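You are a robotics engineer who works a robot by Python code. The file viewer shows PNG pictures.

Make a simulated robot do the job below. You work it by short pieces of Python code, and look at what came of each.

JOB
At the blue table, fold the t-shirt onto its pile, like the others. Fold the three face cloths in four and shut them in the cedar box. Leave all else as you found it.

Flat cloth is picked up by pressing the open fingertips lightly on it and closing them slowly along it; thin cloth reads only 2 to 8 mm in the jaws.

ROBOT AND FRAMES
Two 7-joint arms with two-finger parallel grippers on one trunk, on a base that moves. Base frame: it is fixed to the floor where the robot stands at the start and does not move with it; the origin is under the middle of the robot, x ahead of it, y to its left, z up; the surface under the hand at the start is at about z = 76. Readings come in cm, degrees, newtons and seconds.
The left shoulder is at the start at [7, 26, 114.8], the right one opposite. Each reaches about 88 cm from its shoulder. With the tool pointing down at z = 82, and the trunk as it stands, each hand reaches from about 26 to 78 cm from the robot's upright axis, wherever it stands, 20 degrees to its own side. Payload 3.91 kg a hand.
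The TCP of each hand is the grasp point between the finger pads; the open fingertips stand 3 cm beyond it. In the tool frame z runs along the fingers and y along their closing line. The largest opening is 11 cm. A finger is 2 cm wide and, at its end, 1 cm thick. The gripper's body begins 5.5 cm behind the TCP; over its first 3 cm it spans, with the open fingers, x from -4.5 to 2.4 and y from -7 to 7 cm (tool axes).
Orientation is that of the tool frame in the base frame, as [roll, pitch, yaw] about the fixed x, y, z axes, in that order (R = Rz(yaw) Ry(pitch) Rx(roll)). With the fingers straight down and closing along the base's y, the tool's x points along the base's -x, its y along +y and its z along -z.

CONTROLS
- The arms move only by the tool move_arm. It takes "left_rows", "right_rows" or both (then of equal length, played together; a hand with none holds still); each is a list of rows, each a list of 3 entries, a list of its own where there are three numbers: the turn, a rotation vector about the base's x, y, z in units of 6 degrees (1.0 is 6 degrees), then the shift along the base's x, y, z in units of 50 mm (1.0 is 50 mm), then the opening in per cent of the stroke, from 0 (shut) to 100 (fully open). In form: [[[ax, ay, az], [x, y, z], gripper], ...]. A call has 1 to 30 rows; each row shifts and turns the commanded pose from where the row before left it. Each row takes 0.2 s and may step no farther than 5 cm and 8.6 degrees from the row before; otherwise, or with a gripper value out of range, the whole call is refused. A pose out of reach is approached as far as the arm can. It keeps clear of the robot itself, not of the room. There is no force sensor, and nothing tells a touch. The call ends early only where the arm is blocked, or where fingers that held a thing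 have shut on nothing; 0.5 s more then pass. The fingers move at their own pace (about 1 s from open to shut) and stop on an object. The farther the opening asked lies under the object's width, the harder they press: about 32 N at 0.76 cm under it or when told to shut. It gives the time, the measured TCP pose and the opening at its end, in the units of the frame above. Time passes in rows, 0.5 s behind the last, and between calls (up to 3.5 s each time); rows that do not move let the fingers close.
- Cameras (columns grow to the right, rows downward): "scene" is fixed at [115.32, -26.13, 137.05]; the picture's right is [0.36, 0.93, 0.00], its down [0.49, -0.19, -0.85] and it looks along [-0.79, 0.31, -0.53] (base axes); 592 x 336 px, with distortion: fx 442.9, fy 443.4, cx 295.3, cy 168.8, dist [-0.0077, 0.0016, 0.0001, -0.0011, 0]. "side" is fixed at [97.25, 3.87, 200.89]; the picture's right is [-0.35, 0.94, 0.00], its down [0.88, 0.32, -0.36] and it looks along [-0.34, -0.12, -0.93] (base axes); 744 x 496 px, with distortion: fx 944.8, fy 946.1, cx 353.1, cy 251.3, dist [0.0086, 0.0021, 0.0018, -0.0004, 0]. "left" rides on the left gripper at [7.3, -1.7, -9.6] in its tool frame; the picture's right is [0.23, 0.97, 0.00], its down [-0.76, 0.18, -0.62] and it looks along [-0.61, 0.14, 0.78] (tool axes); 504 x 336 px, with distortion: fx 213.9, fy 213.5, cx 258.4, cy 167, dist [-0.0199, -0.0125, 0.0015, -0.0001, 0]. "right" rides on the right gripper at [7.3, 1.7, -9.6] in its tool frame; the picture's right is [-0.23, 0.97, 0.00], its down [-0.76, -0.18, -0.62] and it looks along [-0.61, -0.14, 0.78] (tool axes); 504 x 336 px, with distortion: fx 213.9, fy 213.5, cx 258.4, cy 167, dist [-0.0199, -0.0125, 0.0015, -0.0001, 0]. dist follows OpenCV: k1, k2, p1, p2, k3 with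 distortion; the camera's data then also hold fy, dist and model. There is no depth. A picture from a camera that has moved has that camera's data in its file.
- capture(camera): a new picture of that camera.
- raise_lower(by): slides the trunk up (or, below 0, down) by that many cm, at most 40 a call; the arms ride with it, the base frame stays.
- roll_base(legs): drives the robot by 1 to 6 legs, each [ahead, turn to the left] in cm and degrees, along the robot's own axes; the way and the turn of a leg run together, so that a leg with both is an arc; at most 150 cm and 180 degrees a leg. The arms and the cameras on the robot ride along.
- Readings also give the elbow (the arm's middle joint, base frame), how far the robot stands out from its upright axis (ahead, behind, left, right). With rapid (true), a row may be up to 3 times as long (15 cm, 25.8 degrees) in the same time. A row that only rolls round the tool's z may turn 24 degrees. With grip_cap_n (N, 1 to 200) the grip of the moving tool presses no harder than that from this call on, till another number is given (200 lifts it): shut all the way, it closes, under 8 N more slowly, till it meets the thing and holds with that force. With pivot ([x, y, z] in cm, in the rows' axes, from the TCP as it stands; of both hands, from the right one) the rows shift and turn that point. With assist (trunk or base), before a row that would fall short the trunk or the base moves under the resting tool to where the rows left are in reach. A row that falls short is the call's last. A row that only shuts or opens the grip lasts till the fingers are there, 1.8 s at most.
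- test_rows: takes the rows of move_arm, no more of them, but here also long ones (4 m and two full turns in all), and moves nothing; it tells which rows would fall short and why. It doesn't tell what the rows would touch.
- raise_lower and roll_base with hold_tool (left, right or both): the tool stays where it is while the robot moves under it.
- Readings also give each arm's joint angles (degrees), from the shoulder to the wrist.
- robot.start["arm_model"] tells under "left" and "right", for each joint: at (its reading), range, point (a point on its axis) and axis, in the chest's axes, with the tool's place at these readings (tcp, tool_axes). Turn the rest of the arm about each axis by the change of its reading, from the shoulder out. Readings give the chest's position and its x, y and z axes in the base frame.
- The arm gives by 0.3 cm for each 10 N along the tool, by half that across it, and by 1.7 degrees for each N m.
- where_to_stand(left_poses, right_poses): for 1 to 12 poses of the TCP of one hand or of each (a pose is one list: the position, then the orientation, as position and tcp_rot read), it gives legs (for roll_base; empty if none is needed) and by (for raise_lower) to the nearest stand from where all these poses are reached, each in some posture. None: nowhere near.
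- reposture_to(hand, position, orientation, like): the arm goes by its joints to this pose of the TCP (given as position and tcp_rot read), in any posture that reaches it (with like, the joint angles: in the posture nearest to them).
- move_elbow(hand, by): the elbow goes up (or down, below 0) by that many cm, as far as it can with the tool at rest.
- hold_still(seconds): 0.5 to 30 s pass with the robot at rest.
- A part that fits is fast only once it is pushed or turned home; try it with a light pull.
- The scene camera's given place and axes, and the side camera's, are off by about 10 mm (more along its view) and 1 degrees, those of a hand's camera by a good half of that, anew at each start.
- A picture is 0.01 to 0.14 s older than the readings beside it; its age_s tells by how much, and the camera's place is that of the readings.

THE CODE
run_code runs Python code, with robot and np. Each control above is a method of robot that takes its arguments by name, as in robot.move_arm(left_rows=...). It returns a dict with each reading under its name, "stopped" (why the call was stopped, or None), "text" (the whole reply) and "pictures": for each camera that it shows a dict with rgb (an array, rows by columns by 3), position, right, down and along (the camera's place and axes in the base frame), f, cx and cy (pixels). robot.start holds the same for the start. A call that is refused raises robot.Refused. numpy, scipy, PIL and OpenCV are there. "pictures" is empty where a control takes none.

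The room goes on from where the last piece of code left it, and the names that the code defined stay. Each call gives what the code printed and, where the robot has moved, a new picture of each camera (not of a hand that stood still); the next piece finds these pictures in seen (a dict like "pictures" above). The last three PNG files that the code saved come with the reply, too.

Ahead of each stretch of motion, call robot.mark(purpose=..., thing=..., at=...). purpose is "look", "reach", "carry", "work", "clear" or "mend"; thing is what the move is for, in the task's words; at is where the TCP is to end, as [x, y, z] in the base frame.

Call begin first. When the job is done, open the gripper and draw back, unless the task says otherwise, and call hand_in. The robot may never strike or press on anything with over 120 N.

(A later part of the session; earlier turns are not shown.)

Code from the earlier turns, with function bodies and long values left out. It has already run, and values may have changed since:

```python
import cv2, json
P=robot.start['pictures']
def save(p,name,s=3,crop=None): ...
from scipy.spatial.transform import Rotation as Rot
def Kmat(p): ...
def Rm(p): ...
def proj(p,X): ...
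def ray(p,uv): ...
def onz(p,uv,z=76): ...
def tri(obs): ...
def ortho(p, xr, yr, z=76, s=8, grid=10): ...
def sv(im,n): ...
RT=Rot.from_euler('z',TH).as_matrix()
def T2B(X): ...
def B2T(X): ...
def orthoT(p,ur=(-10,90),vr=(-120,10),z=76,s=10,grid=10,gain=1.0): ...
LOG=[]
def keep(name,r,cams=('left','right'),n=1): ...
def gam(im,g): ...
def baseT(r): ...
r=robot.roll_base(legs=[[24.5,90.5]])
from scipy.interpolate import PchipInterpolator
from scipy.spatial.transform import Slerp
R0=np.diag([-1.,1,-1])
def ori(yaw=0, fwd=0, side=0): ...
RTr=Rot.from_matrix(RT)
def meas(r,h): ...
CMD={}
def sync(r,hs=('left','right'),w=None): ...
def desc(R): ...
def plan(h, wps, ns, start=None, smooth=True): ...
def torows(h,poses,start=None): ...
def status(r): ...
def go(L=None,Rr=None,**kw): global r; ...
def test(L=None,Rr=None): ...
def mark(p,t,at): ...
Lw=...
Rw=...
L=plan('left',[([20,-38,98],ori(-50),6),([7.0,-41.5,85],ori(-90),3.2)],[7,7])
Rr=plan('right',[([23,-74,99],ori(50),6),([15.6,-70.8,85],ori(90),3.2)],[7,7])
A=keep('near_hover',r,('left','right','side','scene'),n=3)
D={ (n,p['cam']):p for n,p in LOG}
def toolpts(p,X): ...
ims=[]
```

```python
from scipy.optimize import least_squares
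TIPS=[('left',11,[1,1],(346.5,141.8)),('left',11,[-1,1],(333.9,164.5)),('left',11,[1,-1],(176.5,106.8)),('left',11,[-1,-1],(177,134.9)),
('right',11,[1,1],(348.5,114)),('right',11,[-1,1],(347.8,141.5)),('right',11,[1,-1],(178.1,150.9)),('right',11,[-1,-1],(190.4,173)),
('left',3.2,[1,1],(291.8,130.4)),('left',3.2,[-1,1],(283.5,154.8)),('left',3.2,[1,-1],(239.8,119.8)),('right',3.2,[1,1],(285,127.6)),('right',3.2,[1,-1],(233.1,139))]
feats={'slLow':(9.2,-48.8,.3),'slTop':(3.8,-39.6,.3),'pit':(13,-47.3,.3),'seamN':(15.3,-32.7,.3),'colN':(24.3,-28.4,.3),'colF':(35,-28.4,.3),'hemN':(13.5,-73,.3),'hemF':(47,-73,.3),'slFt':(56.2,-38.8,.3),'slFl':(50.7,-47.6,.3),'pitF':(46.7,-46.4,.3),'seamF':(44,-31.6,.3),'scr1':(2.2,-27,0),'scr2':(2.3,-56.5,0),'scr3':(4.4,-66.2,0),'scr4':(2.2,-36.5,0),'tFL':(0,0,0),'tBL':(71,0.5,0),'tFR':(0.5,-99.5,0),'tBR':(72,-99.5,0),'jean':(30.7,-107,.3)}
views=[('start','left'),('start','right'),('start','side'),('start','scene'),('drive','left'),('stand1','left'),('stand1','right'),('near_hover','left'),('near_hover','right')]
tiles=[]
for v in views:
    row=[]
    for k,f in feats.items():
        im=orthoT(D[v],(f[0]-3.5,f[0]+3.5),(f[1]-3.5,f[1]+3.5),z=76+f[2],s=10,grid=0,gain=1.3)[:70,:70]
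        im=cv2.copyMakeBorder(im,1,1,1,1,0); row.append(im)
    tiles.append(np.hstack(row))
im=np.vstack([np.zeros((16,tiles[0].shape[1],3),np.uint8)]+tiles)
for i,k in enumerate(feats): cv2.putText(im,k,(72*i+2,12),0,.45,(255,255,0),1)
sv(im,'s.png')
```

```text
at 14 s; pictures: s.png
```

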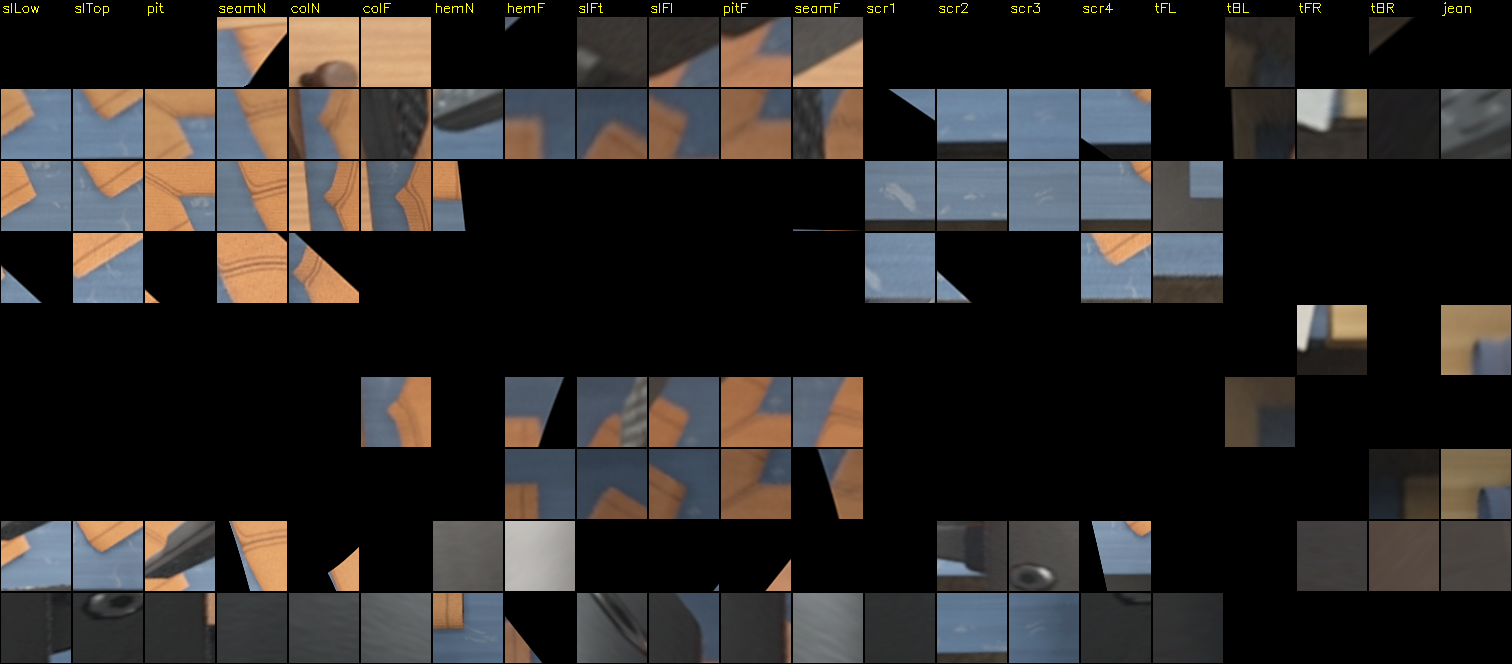

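```python
SL,SR,SS,SC,DL,AL,AR,HL,HR=views
valid={'slLow':[SS,SR,HL],'slTop':[SS,SR,HL,SC],'pit':[SS,SR],'seamN':[SS,SR,HL,SC],'colN':[SS,SR],'colF':[SS,AL],'hemF':[AR,SR,AL],'slFt':[AR,SR],'slFl':[AR,SR,AL],'pitF':[AR,SR,AL],
'scr1':[SS,SC],'scr2':[SS,SR,HR],'scr3':[SS,SR,HR],'scr4':[SS,SR,SC],'jean':[AR,DL]}
OBS=[]
for k,vs in valid.items():
    f=feats[k]; s=20; hw=1.6 if k not in('seamN','scr2','scr4') else 2.4
    ref=orthoT(D[vs[0]],(f[0]-hw,f[0]+hw),(f[1]-hw,f[1]+hw),z=76+f[2],s=s,grid=0).astype(np.float32)
    OBS.append((k,vs[0],proj(D[vs[0]],T2B([f[0],f[1],76+f[2]]))[0]))
    for v in vs[1:]:
        c=np.array(f[:2])+(np.array([-1.7,2.7]) if v==SC else 0); m=1.6
        im=orthoT(D[v],(c[0]-hw-m,c[0]+hw+m),(c[1]-hw-m,c[1]+hw+m),z=76+f[2],s=s,grid=0).astype(np.float32)
        res=cv2.matchTemplate(cv2.GaussianBlur(im,(0,0),2),cv2.GaussianBlur(ref,(0,0),2),cv2.TM_CCOEFF_NORMED)
        _,mx,_,loc=cv2.minMaxLoc(res)
        pos=[c[0]+m-loc[1]/s,c[1]+m-loc[0]/s]
        print(k,v,round(mx,2),np.round(np.array(pos)-f[:2],2))
        if mx>.8: OBS.append((k,v,proj(D[v],T2B([pos[0],pos[1],76+f[2]]))[0]))
man={'knob':[(SS,[414.5,310]),(SC,[332,212]),(SR,[456.5,64]),(SL,[39,68.5])],
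'lidFR':[(SS,[324.5,303.5]),(SC,[276,246]),(SR,[367.5,91])],
'lidFL':[(SS,[496,284.5]),(SC,[356,189.5]),(SL,[108,10.5])],
'lidBL':[(SS,[527,458]),(SC,[463.3,240]),(SL,[189,159]),(AL,[401.5,124.5])],
'lidBR':[(SS,[344,481]),(SC,[390.5,321]),(AL,[258.7,106.5])],
'tFL':[(SS,[513,201]),(SC,[314,193.5])],'hemN':[(HR,[278.3,81.3])]}
for k,l in man.items():
    for v,uv in l: OBS.append((k,v,np.array(uv,float)))
cams=['left','right','side','scene']
def corr(p,x):
    q=dict(p); M=Rm(p); U,_,Vt=np.linalg.svd(M); M=U@Vt
    q['position']=p['position']+x[:3]@M
    M2=Rot.from_rotvec(x[3:6],degrees=True).as_matrix()@M
    q['right'],q['down'],q['along']=M2; return q
def BA():
    global CX,PT,ZT
    names=sorted(set(o[0] for o in OBS)); 
    init=[]
    for k in names:
        ob=[(D[v],uv) for kk,v,uv in OBS if kk==k]
        init.append(B2T(onz(ob[0][0],ob[0][1],76.2)[0]) if k in feats else B2T(tri(ob)[0]))
    x0=np.r_[np.zeros(24),76,0.1,0,0,np.ravel(init)]
    def res(x):
        cx={c:x[6*i:6*i+6] for i,c in enumerate(cams)}; zt,dw,dz,dx=x[24:28]; X=x[28:].reshape(-1,3); out=[]
        cc={v:corr(D[v],cx[v[1]]) for v in set(o[1] for o in OBS)}
        for k,v,uv in OBS: out+=list((proj(cc[v],T2B(X[names.index(k)]))[0]-uv)/(0.6 if v[1]!='side' else 1))
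        for i,k in enumerate(names):
            if k in feats: out.append((X[i,2]-zt-feats[k][2]*1.3)/(.03 if feats[k][2]==0 else .12))
        li=[names.index(k) for k in('lidFR','lidFL','lidBL','lidBR')]; out+=list((X[li,2]-X[li,2].mean())/.05)
        for c,w,sg,uv in TIPS:
            p=D['stand1',c]; out+=list((proj(corr(p,cx[c]),toolpts(p,[[sg[0]*(1+dx),sg[1]*(w/2+dw),3+dz]]))[0]-uv)/.6)
        for c in cams:
            sg=.4 if c in('left','right') else 1.; out+=list(cx[c][:3]/sg)+list(cx[c][3:]/sg)
        out+=[(zt-76)/1,dw/.2,dz/.1,dx/.1]
        return np.array(out)
    sol=least_squares(res,x0,loss='soft_l1'); x=sol.x
    CX={c:x[6*i:6*i+6] for i,c in enumerate(cams)}; ZT=x[24]; PT=dict(zip(names,x[28:].reshape(-1,3)))
    cov=np.linalg.inv(sol.jac.T@sol.jac)
    print('rms',np.sqrt(np.mean(sol.fun**2)),'zt',x[24:28].round(2),'+-',np.sqrt(cov[24,24]).round(2))
    for c in cams: print(c,CX[c].round(2))
    for k in names: print(k,PT[k].round(2),end='; ')
    print([(o[0],o[1],sol.fun[2*i:2*i+2].round(1)) for i,o in enumerate(OBS) if np.abs(sol.fun[2*i:2*i+2]).max()>2])
BA()
def C(p): return corr(p,CX[p['cam']])
```

```text
slLow ('start', 'right') 0.98 [0.85 0.25]
slLow ('near_hover', 'left') 0.83 [0.55 0.6 ]
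slTop ('start', 'right') 0.99 [0.65 0.35]
slTop ('near_hover', 'left') 0.98 [0.65 0.9 ]
slTop ('start', 'scene') 0.98 [-0.85  3.25]
pit ('start', 'right') 0.98 [0.75 0.25]
seamN ('start', 'right') 0.98 [0.65 0.5 ]
seamN ('near_hover', 'left') 0.63 [0.9  1.15]
seamN ('start', 'scene') 0.99 [-0.6   3.15]
colN ('start', 'right') 0.97 [0.6 0.6]
colF ('stand1', 'left') 0.99 [0.25 0.8 ]
hemF ('start', 'right') 0.94 [ 0.55 -0.4 ]
hemF ('stand1', 'left') 0.66 [-0.45  1.05]
slFt ('start', 'right') 0.97 [ 0.6  -0.05]
slFl ('start', 'right') 0.95 [ 0.85 -0.25]
slFl ('stand1', 'left') 0.96 [ 0.05 -0.35]
pitF ('start', 'right') 0.98 [0.4  0.05]
pitF ('stand1', 'left') 0.99 [-0.2   0.05]
scr1 ('start', 'scene') 0.98 [-0.7  3.5]
scr2 ('start', 'right') 0.93 [0.75 0.  ]
scr2 ('near_hover', 'right') 0.93 [-0.05  0.95]
scr3 ('start', 'right') 0.92 [ 0.85 -0.1 ]
scr3 ('near_hover', 'right') 0.63 [0.05 0.95]
scr4 ('start', 'right') 0.96 [0.5  0.15]
scr4 ('start', 'scene') 0.88 [-0.75  3.65]
jean ('drive', 'left') 0.94 [0.1  0.55]
rms 0.5298723681156543 zt [ 7.585e+01  1.000e-01 -4.000e-02 -1.000e-02] +- 0.15
left [-0.36 -0.15  0.33  0.01 -0.09  0.02]
right [-0.24 -0.53  0.16 -0.1  -0.03 -0.7 ]
side [ 0.27 -0.45 -0.65  0.31 -0.19 -0.02]
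scene [-0.48  1.26 -1.26  0.15  0.71  0.35]
colF [ 35.37 -27.84  76.24]; colN [ 24.6  -27.74  76.23]; hemF [ 46.51 -73.02  76.24]; hemN [ 13.59 -72.96  76.24]; jean [  30.08 -106.38   76.3 ]; knob [ 20.84 -15.35  90.32]; lidBL [38.71 -2.68 88.12]; lidBR [ 40.8  -24.66  88.11]; lidFL [17.01 -4.65 88.1 ]; lidFR [ 18.98 -26.49  88.09]; pit [ 13.27 -46.71  76.24]; pitF [ 46.55 -46.46  76.23]; scr1 [  2.44 -26.28  75.85]; scr2 [  2.57 -55.99  75.85]; scr3 [  4.65 -65.65  75.85]; scr4 [  2.47 -35.83  75.86]; seamN [ 15.62 -32.06  76.21]; slFl [ 50.56 -47.85  76.39]; slFt [ 56.13 -38.96  76.27]; slLow [  9.44 -48.17  76.22]; slTop [  4.14 -38.86  76.2 ]; tFL [ 0.21  0.8  75.85]; [('scr4', ('start', 'scene'), array([-2.4,  1.2]))]
at 14 s; pictures: none, as the robot has not moved
```

```python
def draw_grip(im,ur,vr,s,c,yaw,w,col=(255,0,0)):
    R=ori(yaw).as_matrix()
    for sg in(1,-1):
        pts=np.array([[1,sg*(w/2+.1),0],[-1,sg*(w/2+.1),0],[-1,sg*(w/2+1.1),0],[1,sg*(w/2+1.1),0]])@R.T
        px=np.c_[(vr[1]-(c[1]+pts[:,1]))*s,(ur[1]-(c[0]+pts[:,0]))*s]
        cv2.polylines(im,[np.round(px).astype(np.int32)],True,col,1)
    return im
a=orthoT(C(A['left']),(0,20),(-52,-32),z=76.25,s=35,grid=2);draw_grip(a,(0,20),(-52,-32),35,(7.2,-40.6),-90,3.2)
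b=orthoT(C(A['right']),(8,28),(-80,-60),z=76.25,s=35,grid=2,gain=1.3);draw_grip(b,(8,28),(-80,-60),35,(15.9,-71),90,3.2)
sv(np.hstack([a,b]),'s.png')
```

```text
at 14 s; pictures: s.png
```

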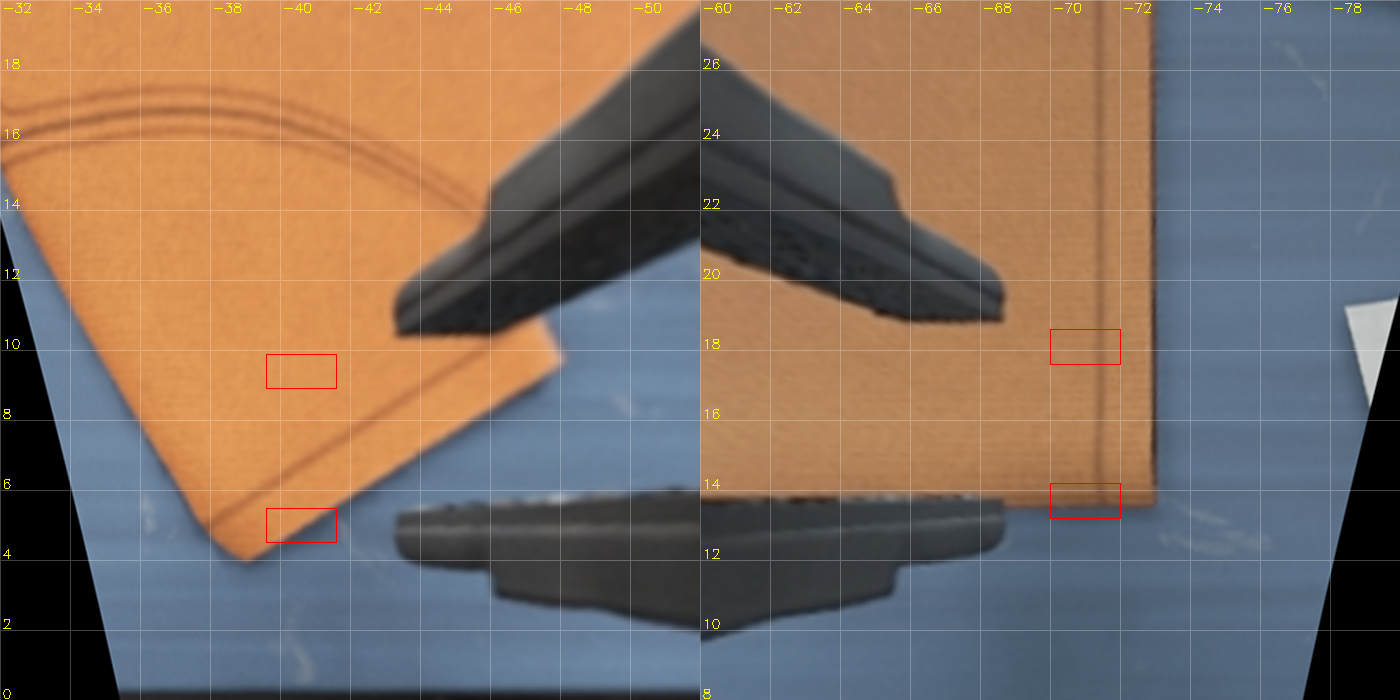

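```python
mark('reach','t-shirt',[7.2,-39.7,78.9])
L=plan('left',[([7.2,-39.7,81],None,None),([7.2,-39.7,78.85],None,None)],[3,4])
Rr=plan('right',[([16.0,-71,81],None,None),([16.0,-71,78.85],None,None)],[3,4])
go(L,Rr)
def hands(name,n=1,s=4,crop=(160,40,360,220),cams=('left','right')):
    global A
    A=keep(name,r,cams,n=n)
    ims=[cv2.resize(gam(A[c]['rgb'],1.25)[crop[1]:crop[3],crop[0]:crop[2]],None,fx=s,fy=s,interpolation=cv2.INTER_CUBIC) for c in cams]
    sv(np.hstack(ims),'h.png')
hands('near_touch')
```

```text
t=15.6 stopped=None base=[-21.4 -52.1  -0.3] chestz=114.8
 left [  7.13 -39.76  79.21] ori [-89.9  -0.    0. ] w=3.20  err [-0.07 -0.06  0.36] 0.1deg  J=[100.3, -0.6, -131.7, 140.0, -52.7, -22.8, 129.0] elbow [ 23. -29. 120.]
 right [ 15.99 -71.06  79.2 ] ori [90.2  0.2  0. ] w=3.20  err [-0.01 -0.06  0.35] 0.3deg  J=[97.8, 22.6, -125.4, 129.3, -59.7, -14.0, 100.4] elbow [ 21. -90. 118.] {"left joints allow a turn about the tool's z of": [300.0, -40.0], "right joints allow a turn about the tool's z of": [70.0, -270.0]}
at 16 s; pictures: scene, right, left, side, h.png
```

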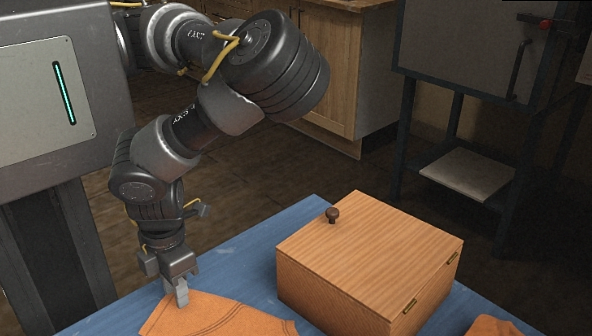

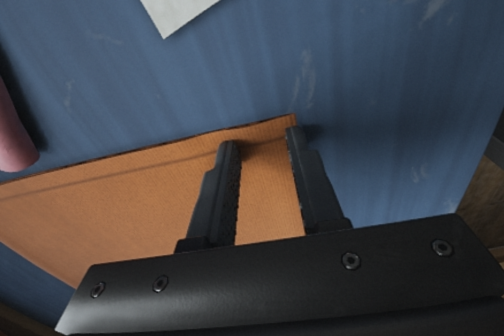

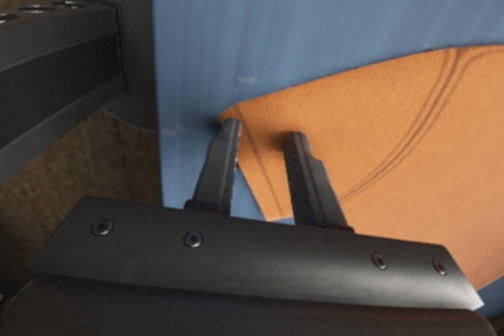

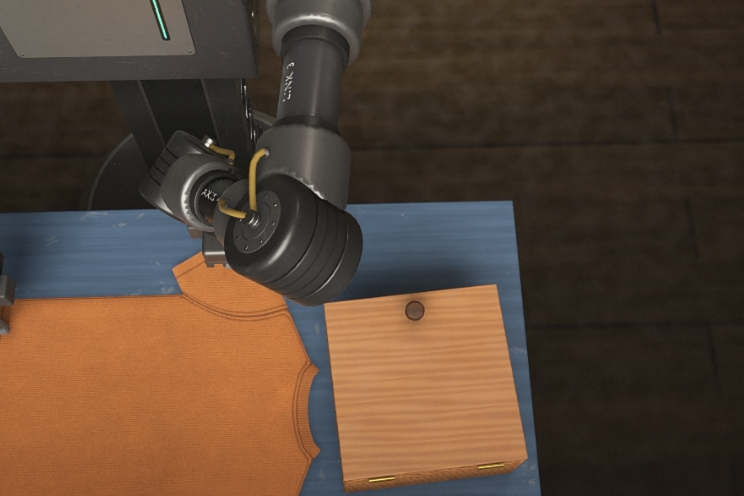

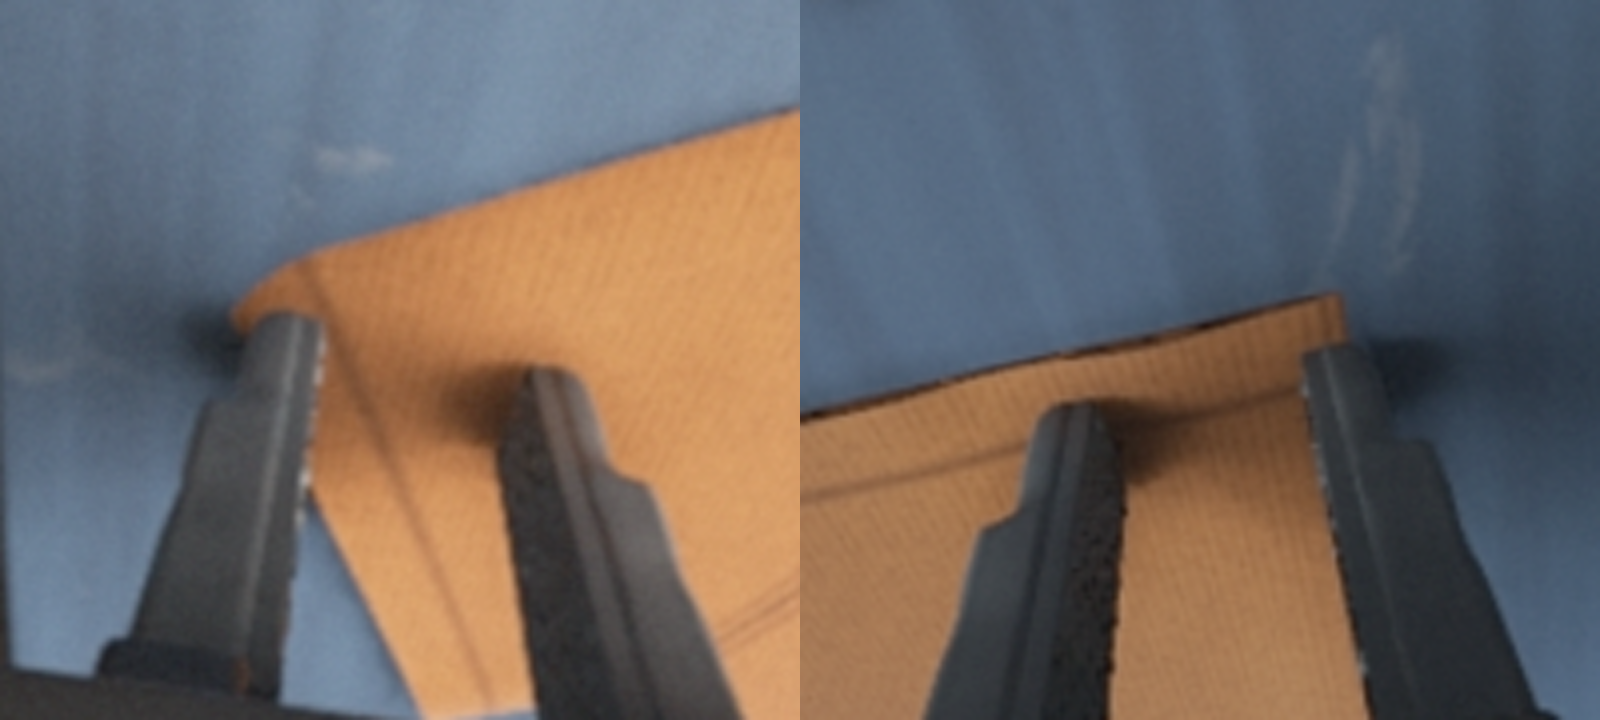

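```python
mark('work','t-shirt',[8.5,-39.7,78.95])
L=plan('left',[([8.5,-39.7,78.95],None,0),(None,None,0)],[7,1],smooth=False)
Rr=plan('right',[([17.3,-71,78.95],None,0),(None,None,0)],[7,1],smooth=False)
go(L,Rr)
hands('near_pinch')
```

```text
t=17.7 stopped=None base=[-21.4 -52.1  -0.3] chestz=114.7
 left [  8.34 -39.71  79.22] ori [-90.1  -0.    0. ] w=0.20  err [-0.16 -0.01  0.27] 0.1deg  J=[99.9, 2.0, -130.1, 138.2, -54.1, -20.9, 125.7] elbow [ 23. -27. 119.]
 right [ 17.11 -71.06  79.22] ori [90.  -0.1  0.3] w=0.45  err [-0.19 -0.06  0.27] 0.3deg  J=[97.9, 23.3, -125.0, 127.0, -59.3, -12.3, 97.9] elbow [ 21. -91. 118.] {"left joints allow a turn about the tool's z of": [300.0, -40.0], "right joints allow a turn about the tool's z of": [70.0, -270.0]}
at 18 s; pictures: scene, right, left, side, h.png
```

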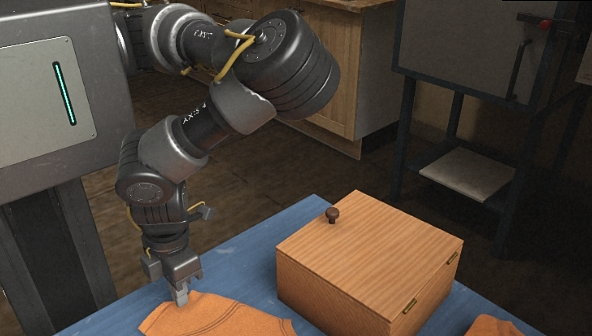

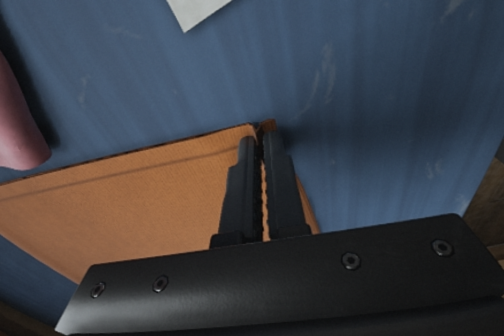

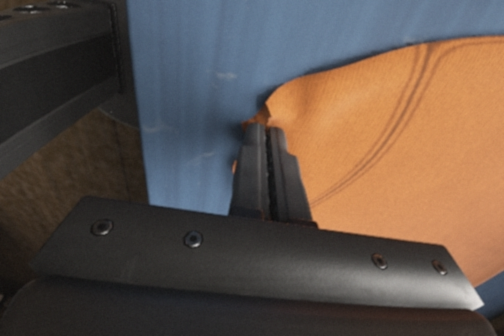

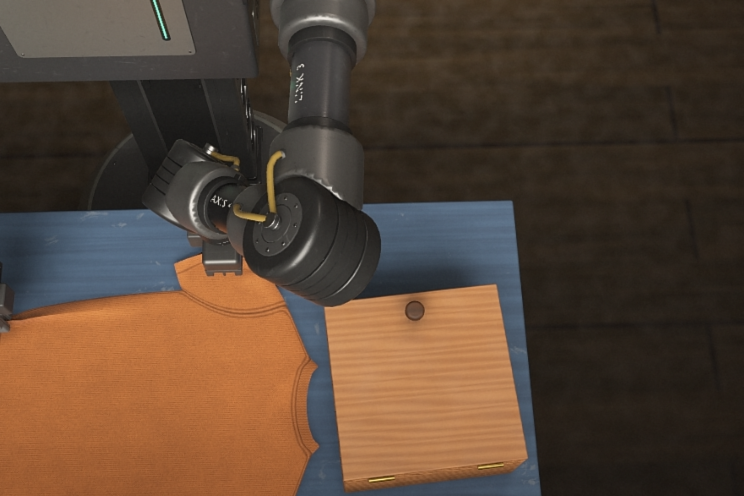

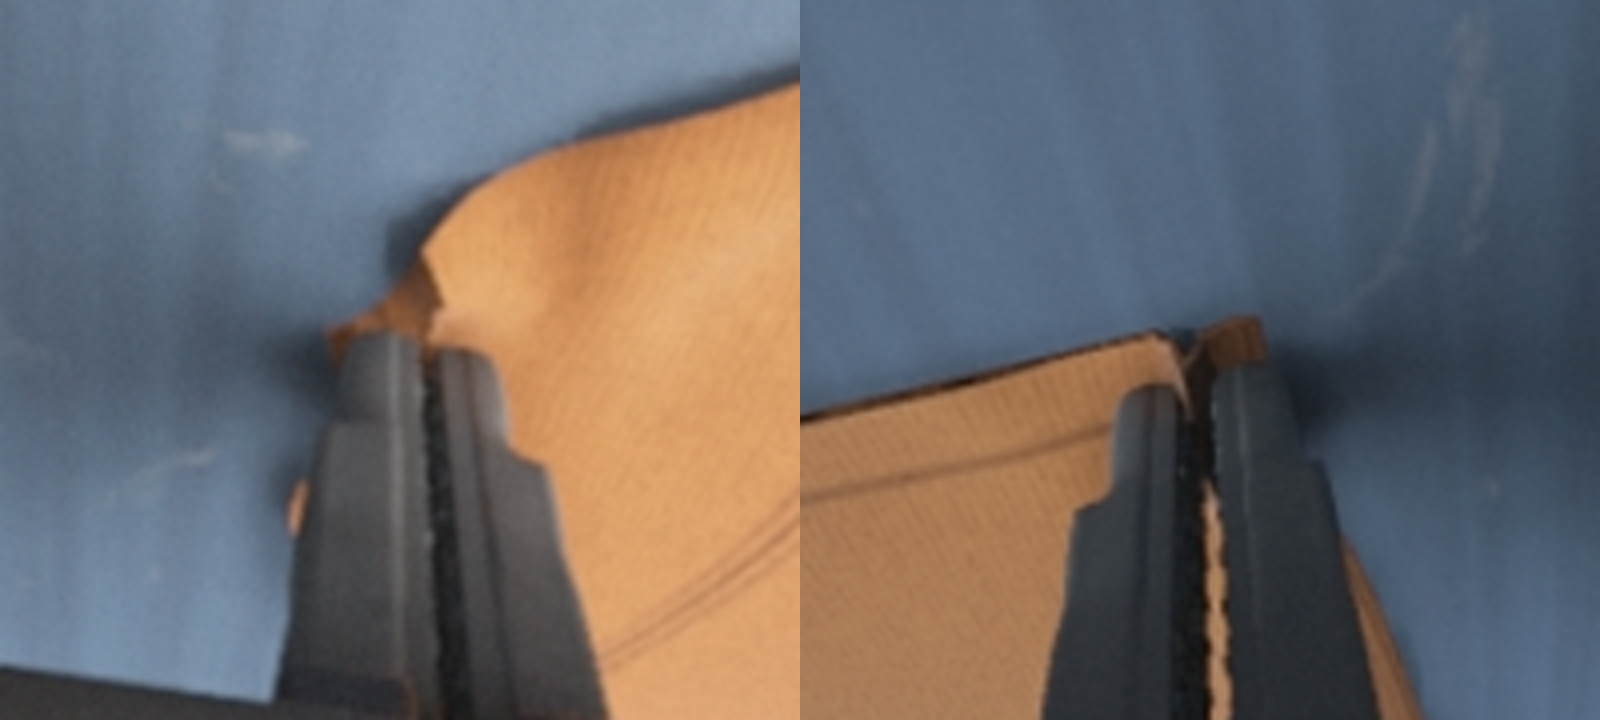

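```python
def tip(p,R,w=None): return (np.array(p,float)-3*R.apply([0,0,1]),R,w)
def tippos(h): p,R,w=CMD[h]; return p+3*R.apply([0,0,1])
def arc(h,p1,H,yaw,f0,f1,n,a0=0,a1=180,p0=None,side=0):
    out=[];p0=np.array(p0,float);p1=np.array(p1,float)
    for a in np.linspace(a0,a1,n+1)[1:]:
        s=(1-np.cos(np.radians(a)))/2
        p=p0+(p1-p0)*s; p[2]+=H*np.sin(np.radians(a))
        out.append(tip(p,ori(yaw,f0+(f1-f0)*a/180,side),0))
    return out
pl0=tippos('left');pr0=tippos('right')
aL=dict(p1=[32.0,-39.7,77.5],H=9.5,yaw=-90,f0=0,f1=-25,p0=pl0)
aR=dict(p1=[23.6,-71,77.5],H=2.6,yaw=90,f0=0,f1=-25,p0=pr0)
q=test(arc('left',n=16,**aL),arc('right',n=16,**aR))
mark('work','t-shirt',[33,-39.7,80.2])
go(arc('left',n=9,a1=100,**aL),arc('right',n=9,a1=100,**aR))
```

```text
every row is in reach
t=20.8 stopped=None base=[-21.4 -52.1  -0.3] chestz=114.9
 left [ 23.07 -39.65  89.05] ori [-90.1 -13.7  -0.1] w=0.20  err [ 0.06  0.05 -0.08] 0.2deg  J=[112.5, 12.8, -125.7, 108.2, -54.1, 25.7, 92.4] elbow [ 21. -20. 128.]
 right [ 21.71 -71.05  82.36] ori [ 89.9 -13.9  -0.1] w=0.25  err [-0.01 -0.05  0.03] 0.1deg  J=[101.1, 22.8, -122.8, 110.0, -61.4, 14.2, 84.1] elbow [ 21. -91. 120.] {"left joints allow a turn about the tool's z of": [270.0, -80.0], "right joints allow a turn about the tool's z of": [90.0, -260.0]}
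at 21 s; pictures: scene, right, left, side
```

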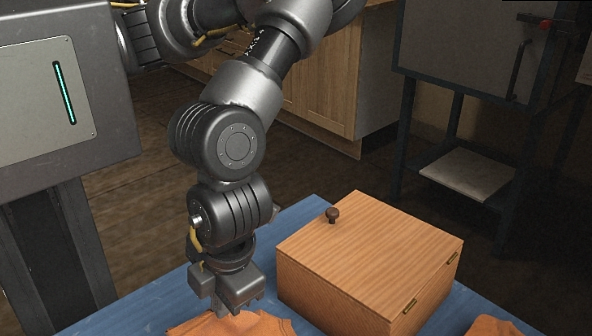

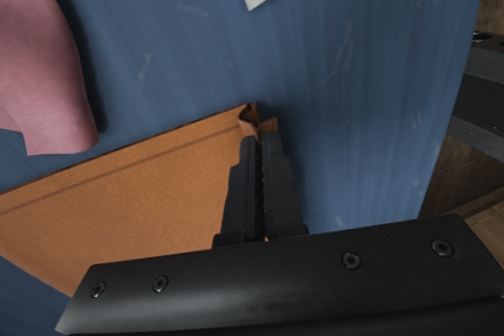

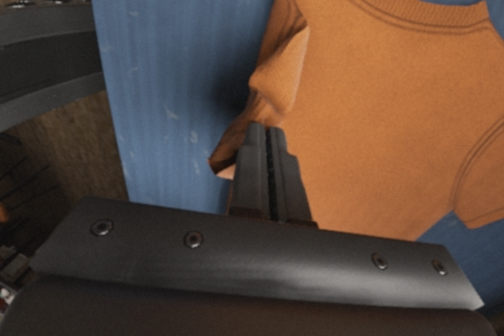

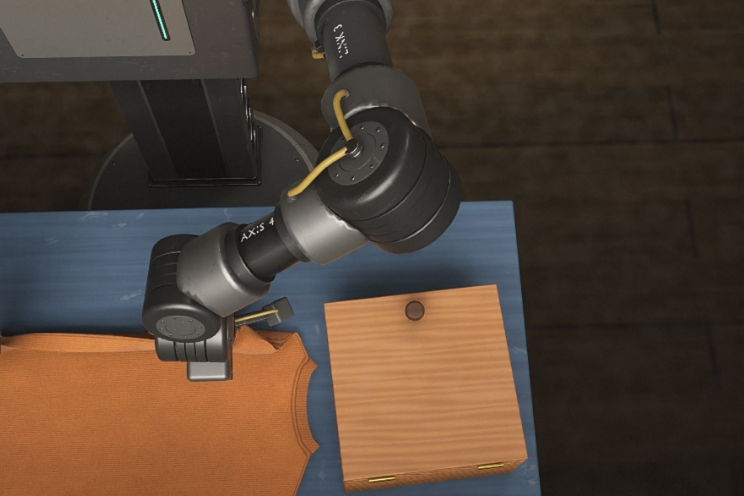

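```python
def tipplan(h,wps,ns,smooth=True):
    p,R,w=CMD[h]; st=(tippos(h),R,w)
    return [tip(*x) for x in plan(h,wps,ns,start=st,smooth=smooth)]
L=tipplan('left',[([28.5,-39.7,84],ori(-90,-19),0),([33,-39.7,80.5],ori(-90,-23),0),([35,-39.7,77.8],ori(-90,-25),0)],[3,3,3])
Rr=tipplan('right',[([23.6,-71,79.6],ori(90,-19),0),([25.6,-71,78.7],ori(90,-23),0),([26.4,-71,77.7],ori(90,-25),0)],[3,3,3])
q=test(L,Rr)
go(L,Rr)
A=keep('near_over',r,('left','right','side'))
def showT(cams,ur,vr,z=76.5,s=14,grid=5,name='s.png',gain=1.25,vert=False):
    ims=[orthoT(C(A[c]),ur,vr,z=z,s=s,grid=grid,gain=gain) for c in cams]
    sv(np.vstack(ims) if vert else np.hstack(ims),name)
showT(['side'],(5,45),(-80,-22),s=20)
```

```text
every row is in reach
t=23.8 stopped=None base=[-21.4 -52.1  -0.3] chestz=114.7
 left [ 36.28 -39.67  80.44] ori [-90.1 -24.8   0. ] w=0.20  err [ 0.01  0.03 -0.08] 0.2deg  J=[93.4, -8.1, -146.7, 45.3, -62.7, 61.2, 54.2] elbow [ 23. -33. 114.]
 right [ 27.68 -71.06  80.39] ori [ 89.8 -24.9  -0. ] w=0.23  err [ 0.01 -0.06 -0.03] 0.2deg  J=[96.8, 14.3, -126.6, 82.1, -66.6, 33.9, 65.0] elbow [ 23. -85. 117.] {"left joints allow a turn about the tool's z of": [220.0, -130.0], "right joints allow a turn about the tool's z of": [110.0, -240.0]}
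at 24 s; pictures: scene, right, left, side, s.png
```

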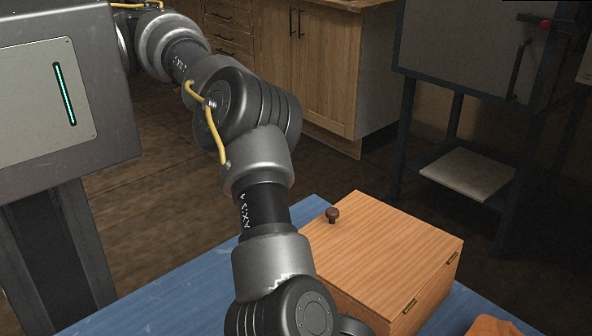

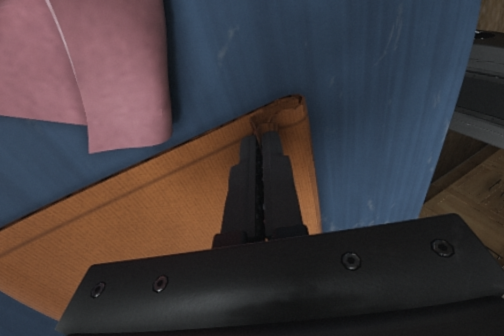

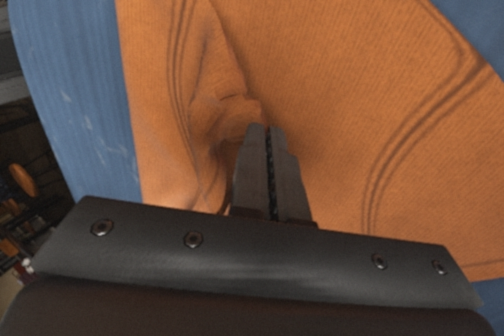

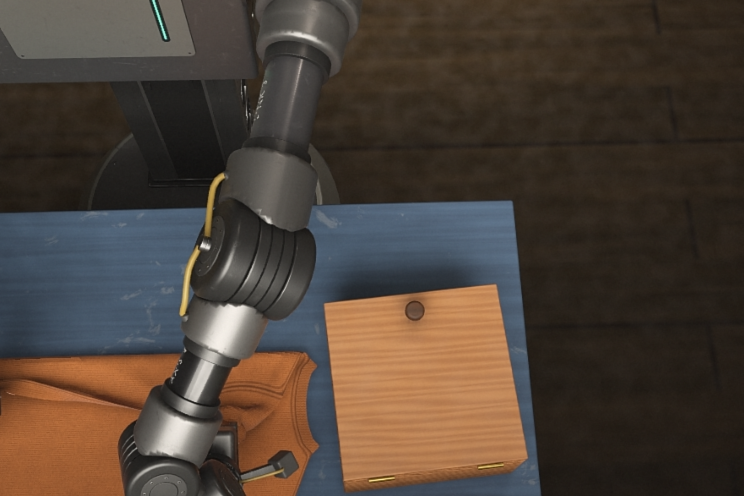

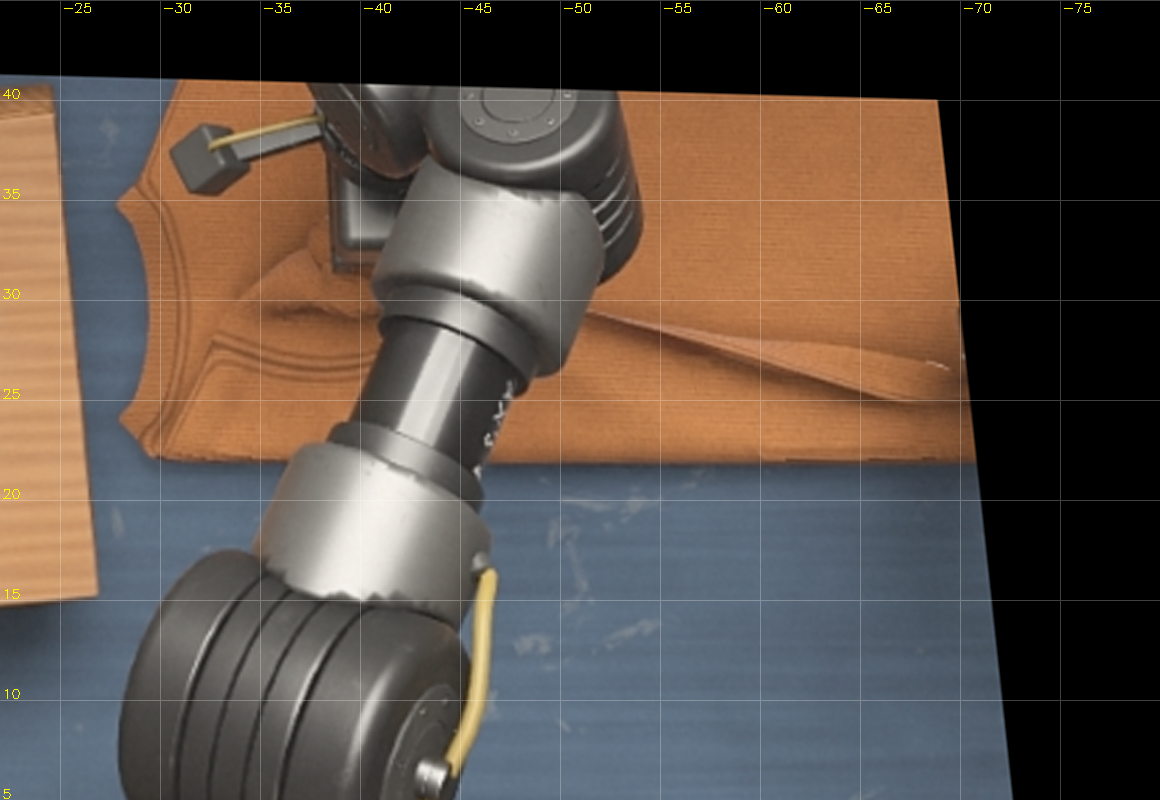

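```python
ims=[]
for v in [AL,SL,SR]:
    ims.append(orthoT(C(D[v]),(40,72),(-30,2),z=79,s=16,grid=5,gain=1.3))
sv(np.hstack(ims),'s.png')
ims=[orthoT(C(D[SC]),(40,72),(-30,2),z=79,s=16,grid=5,gain=1.3),orthoT(C(A['right']),(15,47),(-82,-50),z=76.6,s=16,grid=5,gain=1.3),orthoT(C(A['left']),(15,47),(-55,-23),z=76.6,s=16,grid=5,gain=1.3)]
sv(np.hstack(ims),'r.png')
```

```text
at 24 s; pictures: s.png, r.png
```

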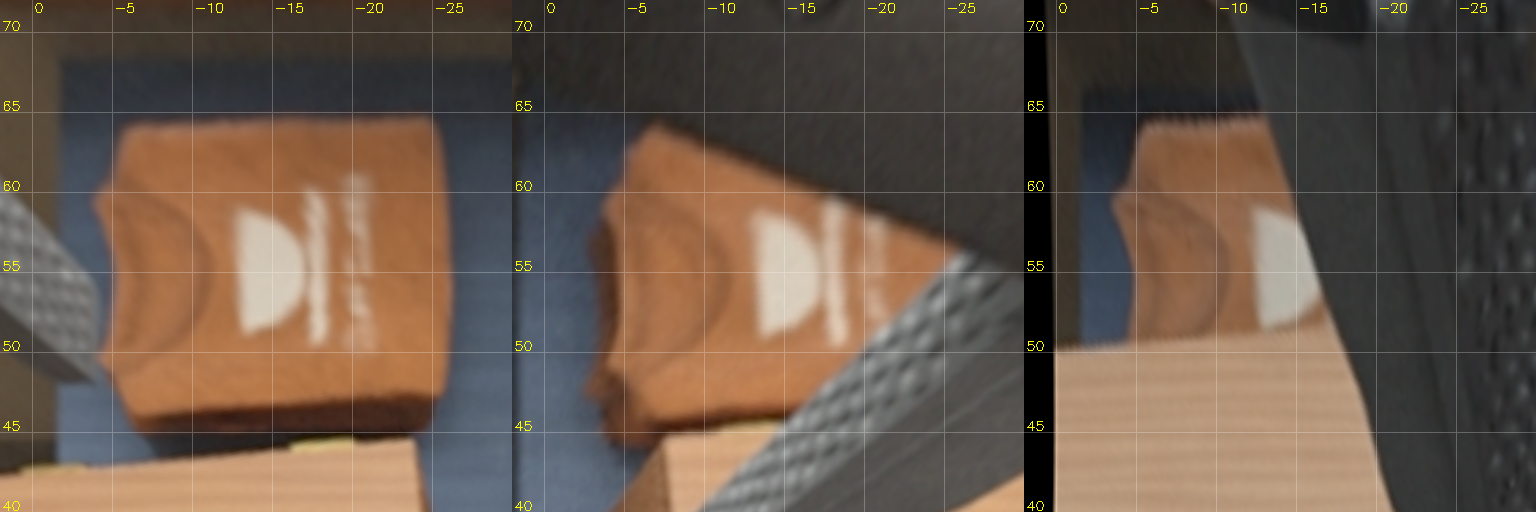

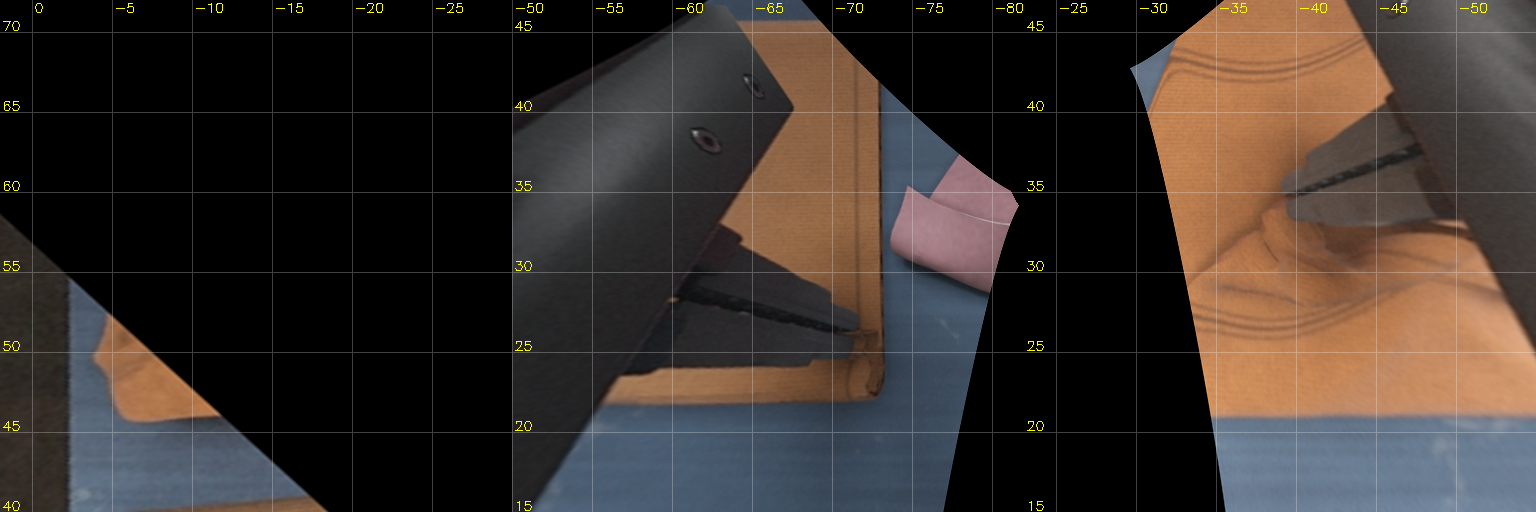

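```python
mark('clear','t-shirt',[40,-40,90])
L=tipplan('left',[([35.3,-39.7,78.2],None,2.0),([36.6,-39.7,78.8],None,3.2),([39,-39.7,83],ori(-90,-10),3.2),([40,-40,88],ori(-90,0),3.2)],[2,3,3,3])
Rr=tipplan('right',[([26.7,-71,78.1],None,2.0),([28,-71,78.7],None,3.2),([31,-71,83],ori(90,-10),3.2),([35,-71,88],ori(90,0),3.2)],[2,3,3,3])
q=test(L,Rr)
go(L,Rr)
A=keep('near_done',r,('left','right','side'))
showT(['left','right'],(15,60),(-80,-25),s=14)
```

```text
left hand would fall short: row 3, 4, 5 (row 3: joint 3 at its end (1 is at the shoulder); short by 0.4 cm and 0.0 degrees; another posture of the arm reaches the last pose; with assist the robot looks for a place from which the rows are in reach)
t=24.9 stopped=None base=[-21.4 -52.1  -0.3] chestz=114.8
 left [ 36.47 -39.75  80.95] ori [-90.1 -24.7  -0.1] w=2.38  err [ -3.53   0.25 -10.05] 24.7deg  J=[91.8, -9.5, -146.0, 39.9, -69.4, 62.1, 47.4] elbow [ 23. -34. 113.]
 right [ 28.22 -70.99  80.98] ori [ 89.9 -24.8  -0.1] w=2.41  err [-6.780e+00  1.000e-02 -1.002e+01] 24.8deg  J=[97.3, 13.8, -126.9, 80.9, -67.0, 35.0, 64.1] elbow [ 23. -85. 118.] {'left hand out of reach, approached as far as the arm can': 'row 3 (row 3: joint 3 at its end (1 is at the shoulder); short by 0.4 cm and 0.0 degrees)', "left joints allow a turn about the tool's z of": [220.0, -130.0], "right joints allow a turn about the tool's z of": [110.0, -240.0]}
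at 25 s; pictures: scene, right, left, side, s.png
```

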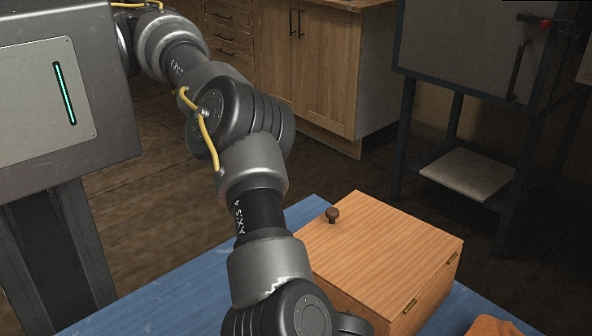

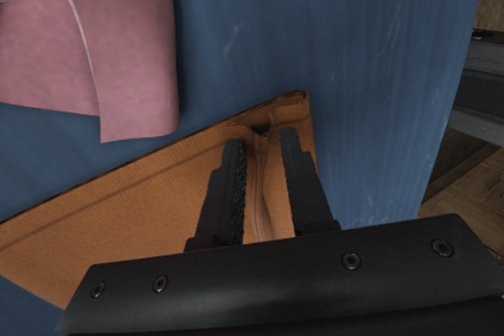

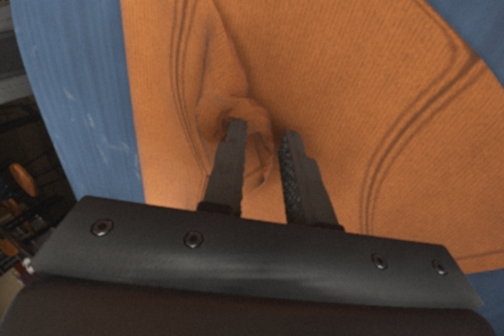

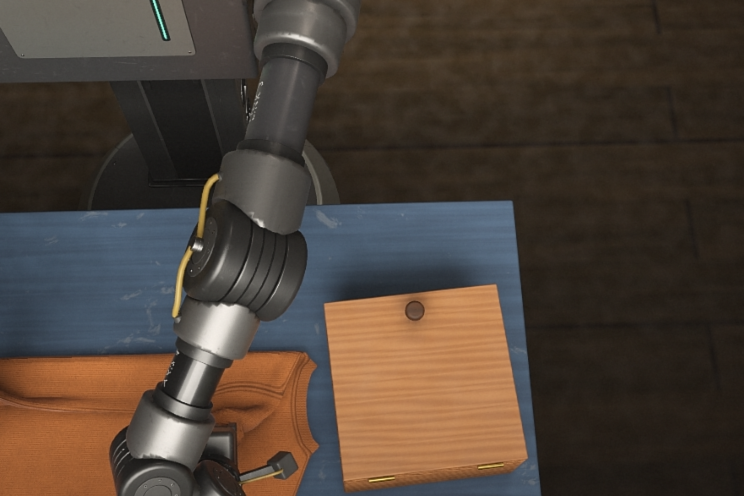

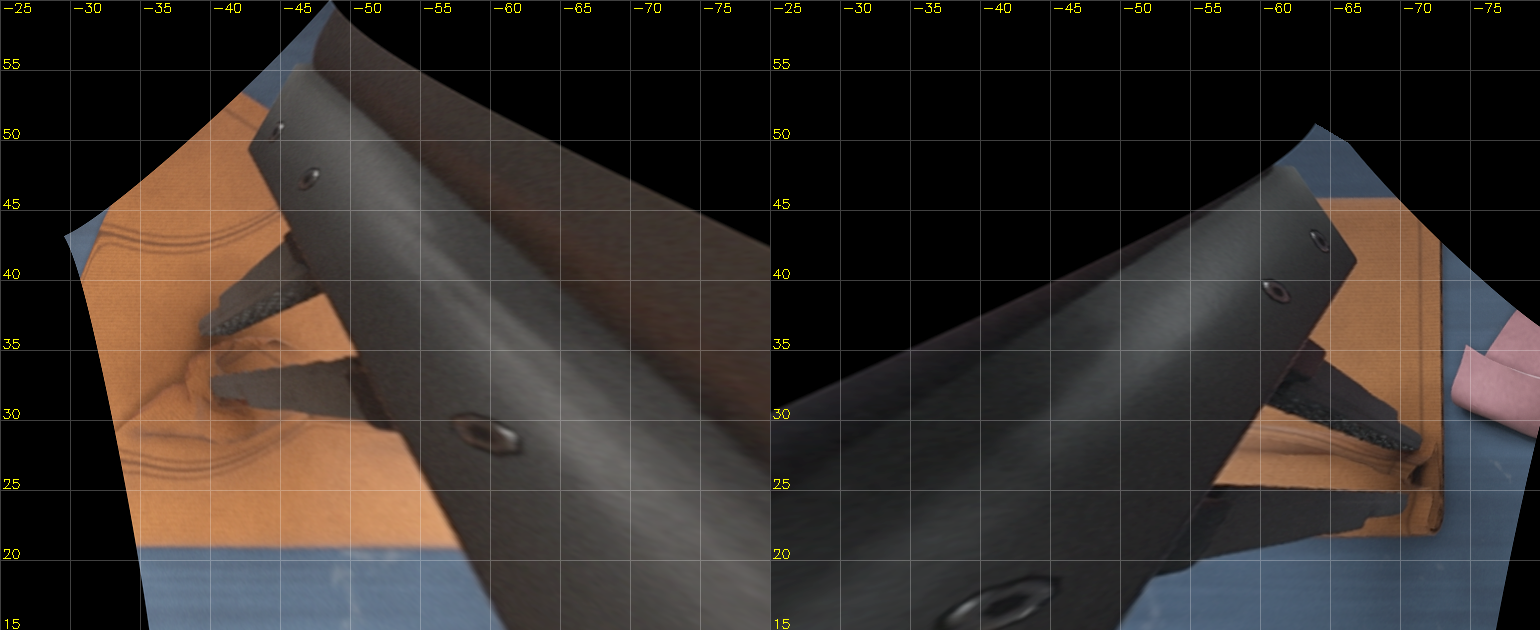

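```python
_go=go
def go(L=None,Rr=None,force=False,**kw):
    n=max(len(L or []),len(Rr or []))
    if L and len(L)<n: L=L+[L[-1]]*(n-len(L))
    if Rr and len(Rr)<n: Rr=Rr+[Rr[-1]]*(n-len(Rr))
    if not force:
        idx=list(range(n)) if n<=30 else sorted(set(np.round(np.linspace(0,n-1,30)).astype(int)))
        a={}
        if L: a['left_rows']=torows('left',[L[i] for i in idx])
        if Rr: a['right_rows']=torows('right',[Rr[i] for i in idx])
        t=robot.test_rows(**a)['text']
        if 'every row is in reach' not in t or 'short' in t: raise RuntimeError(t)
    for h,ps in(('left',L),('right',Rr)):
        if ps:
            for i,row in enumerate(torows(h,ps)):
                if not kw.get('rapid') and (np.linalg.norm(row[1])>1.0 or np.linalg.norm(row[0])*6>8.6): raise RuntimeError('step too long %s row %d %.1f cm %.1f deg'%(h,i,5*np.linalg.norm(row[1]),6*np.linalg.norm(row[0])))
    return _go(L,Rr,**kw)
sync(r)
for h in CMD: CMD[h]=(CMD[h][0],CMD[h][1],2.4)
L=tipplan('left',[([36.8,-39.9,77.7],ori(-90,-10),2.4),([40,-40.2,77.7],ori(-90,0),2.4),([42,-40,86],ori(-90,0),3.2)],[4,4,4])
Rr=tipplan('right',[([28.3,-71,77.6],ori(90,-10),2.4),([31.5,-71,77.6],ori(90,0),2.4),([34,-71,86],ori(90,0),3.2)],[4,4,4])
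go(L,Rr)
A=keep('near_done',r,('left','right','side'))
showT(['left','right'],(15,60),(-80,-25),s=14)
```

```text
t=28.7 stopped=None base=[-21.4 -52.1  -0.3] chestz=114.8
 left [ 41.97 -39.88  88.94] ori [-89.9  -0.3  -0.4] w=3.19  err [-0.03  0.12 -0.06] 0.5deg  J=[101.7, 4.9, -118.6, 62.4, -70.2, 23.3, 58.8] elbow [ 23. -26. 121.]
 right [ 34.05 -71.04  89.01] ori [90.1 -0.1 -0. ] w=3.02  err [ 0.05 -0.04  0.01] 0.1deg  J=[107.7, 20.3, -120.6, 94.4, -64.6, 14.7, 72.8] elbow [ 21. -89. 124.] {"left joints allow a turn about the tool's z of": [250.0, -120.0], "right joints allow a turn about the tool's z of": [100.0, -250.0]}
at 29 s; pictures: scene, right, left, side, s.png
```

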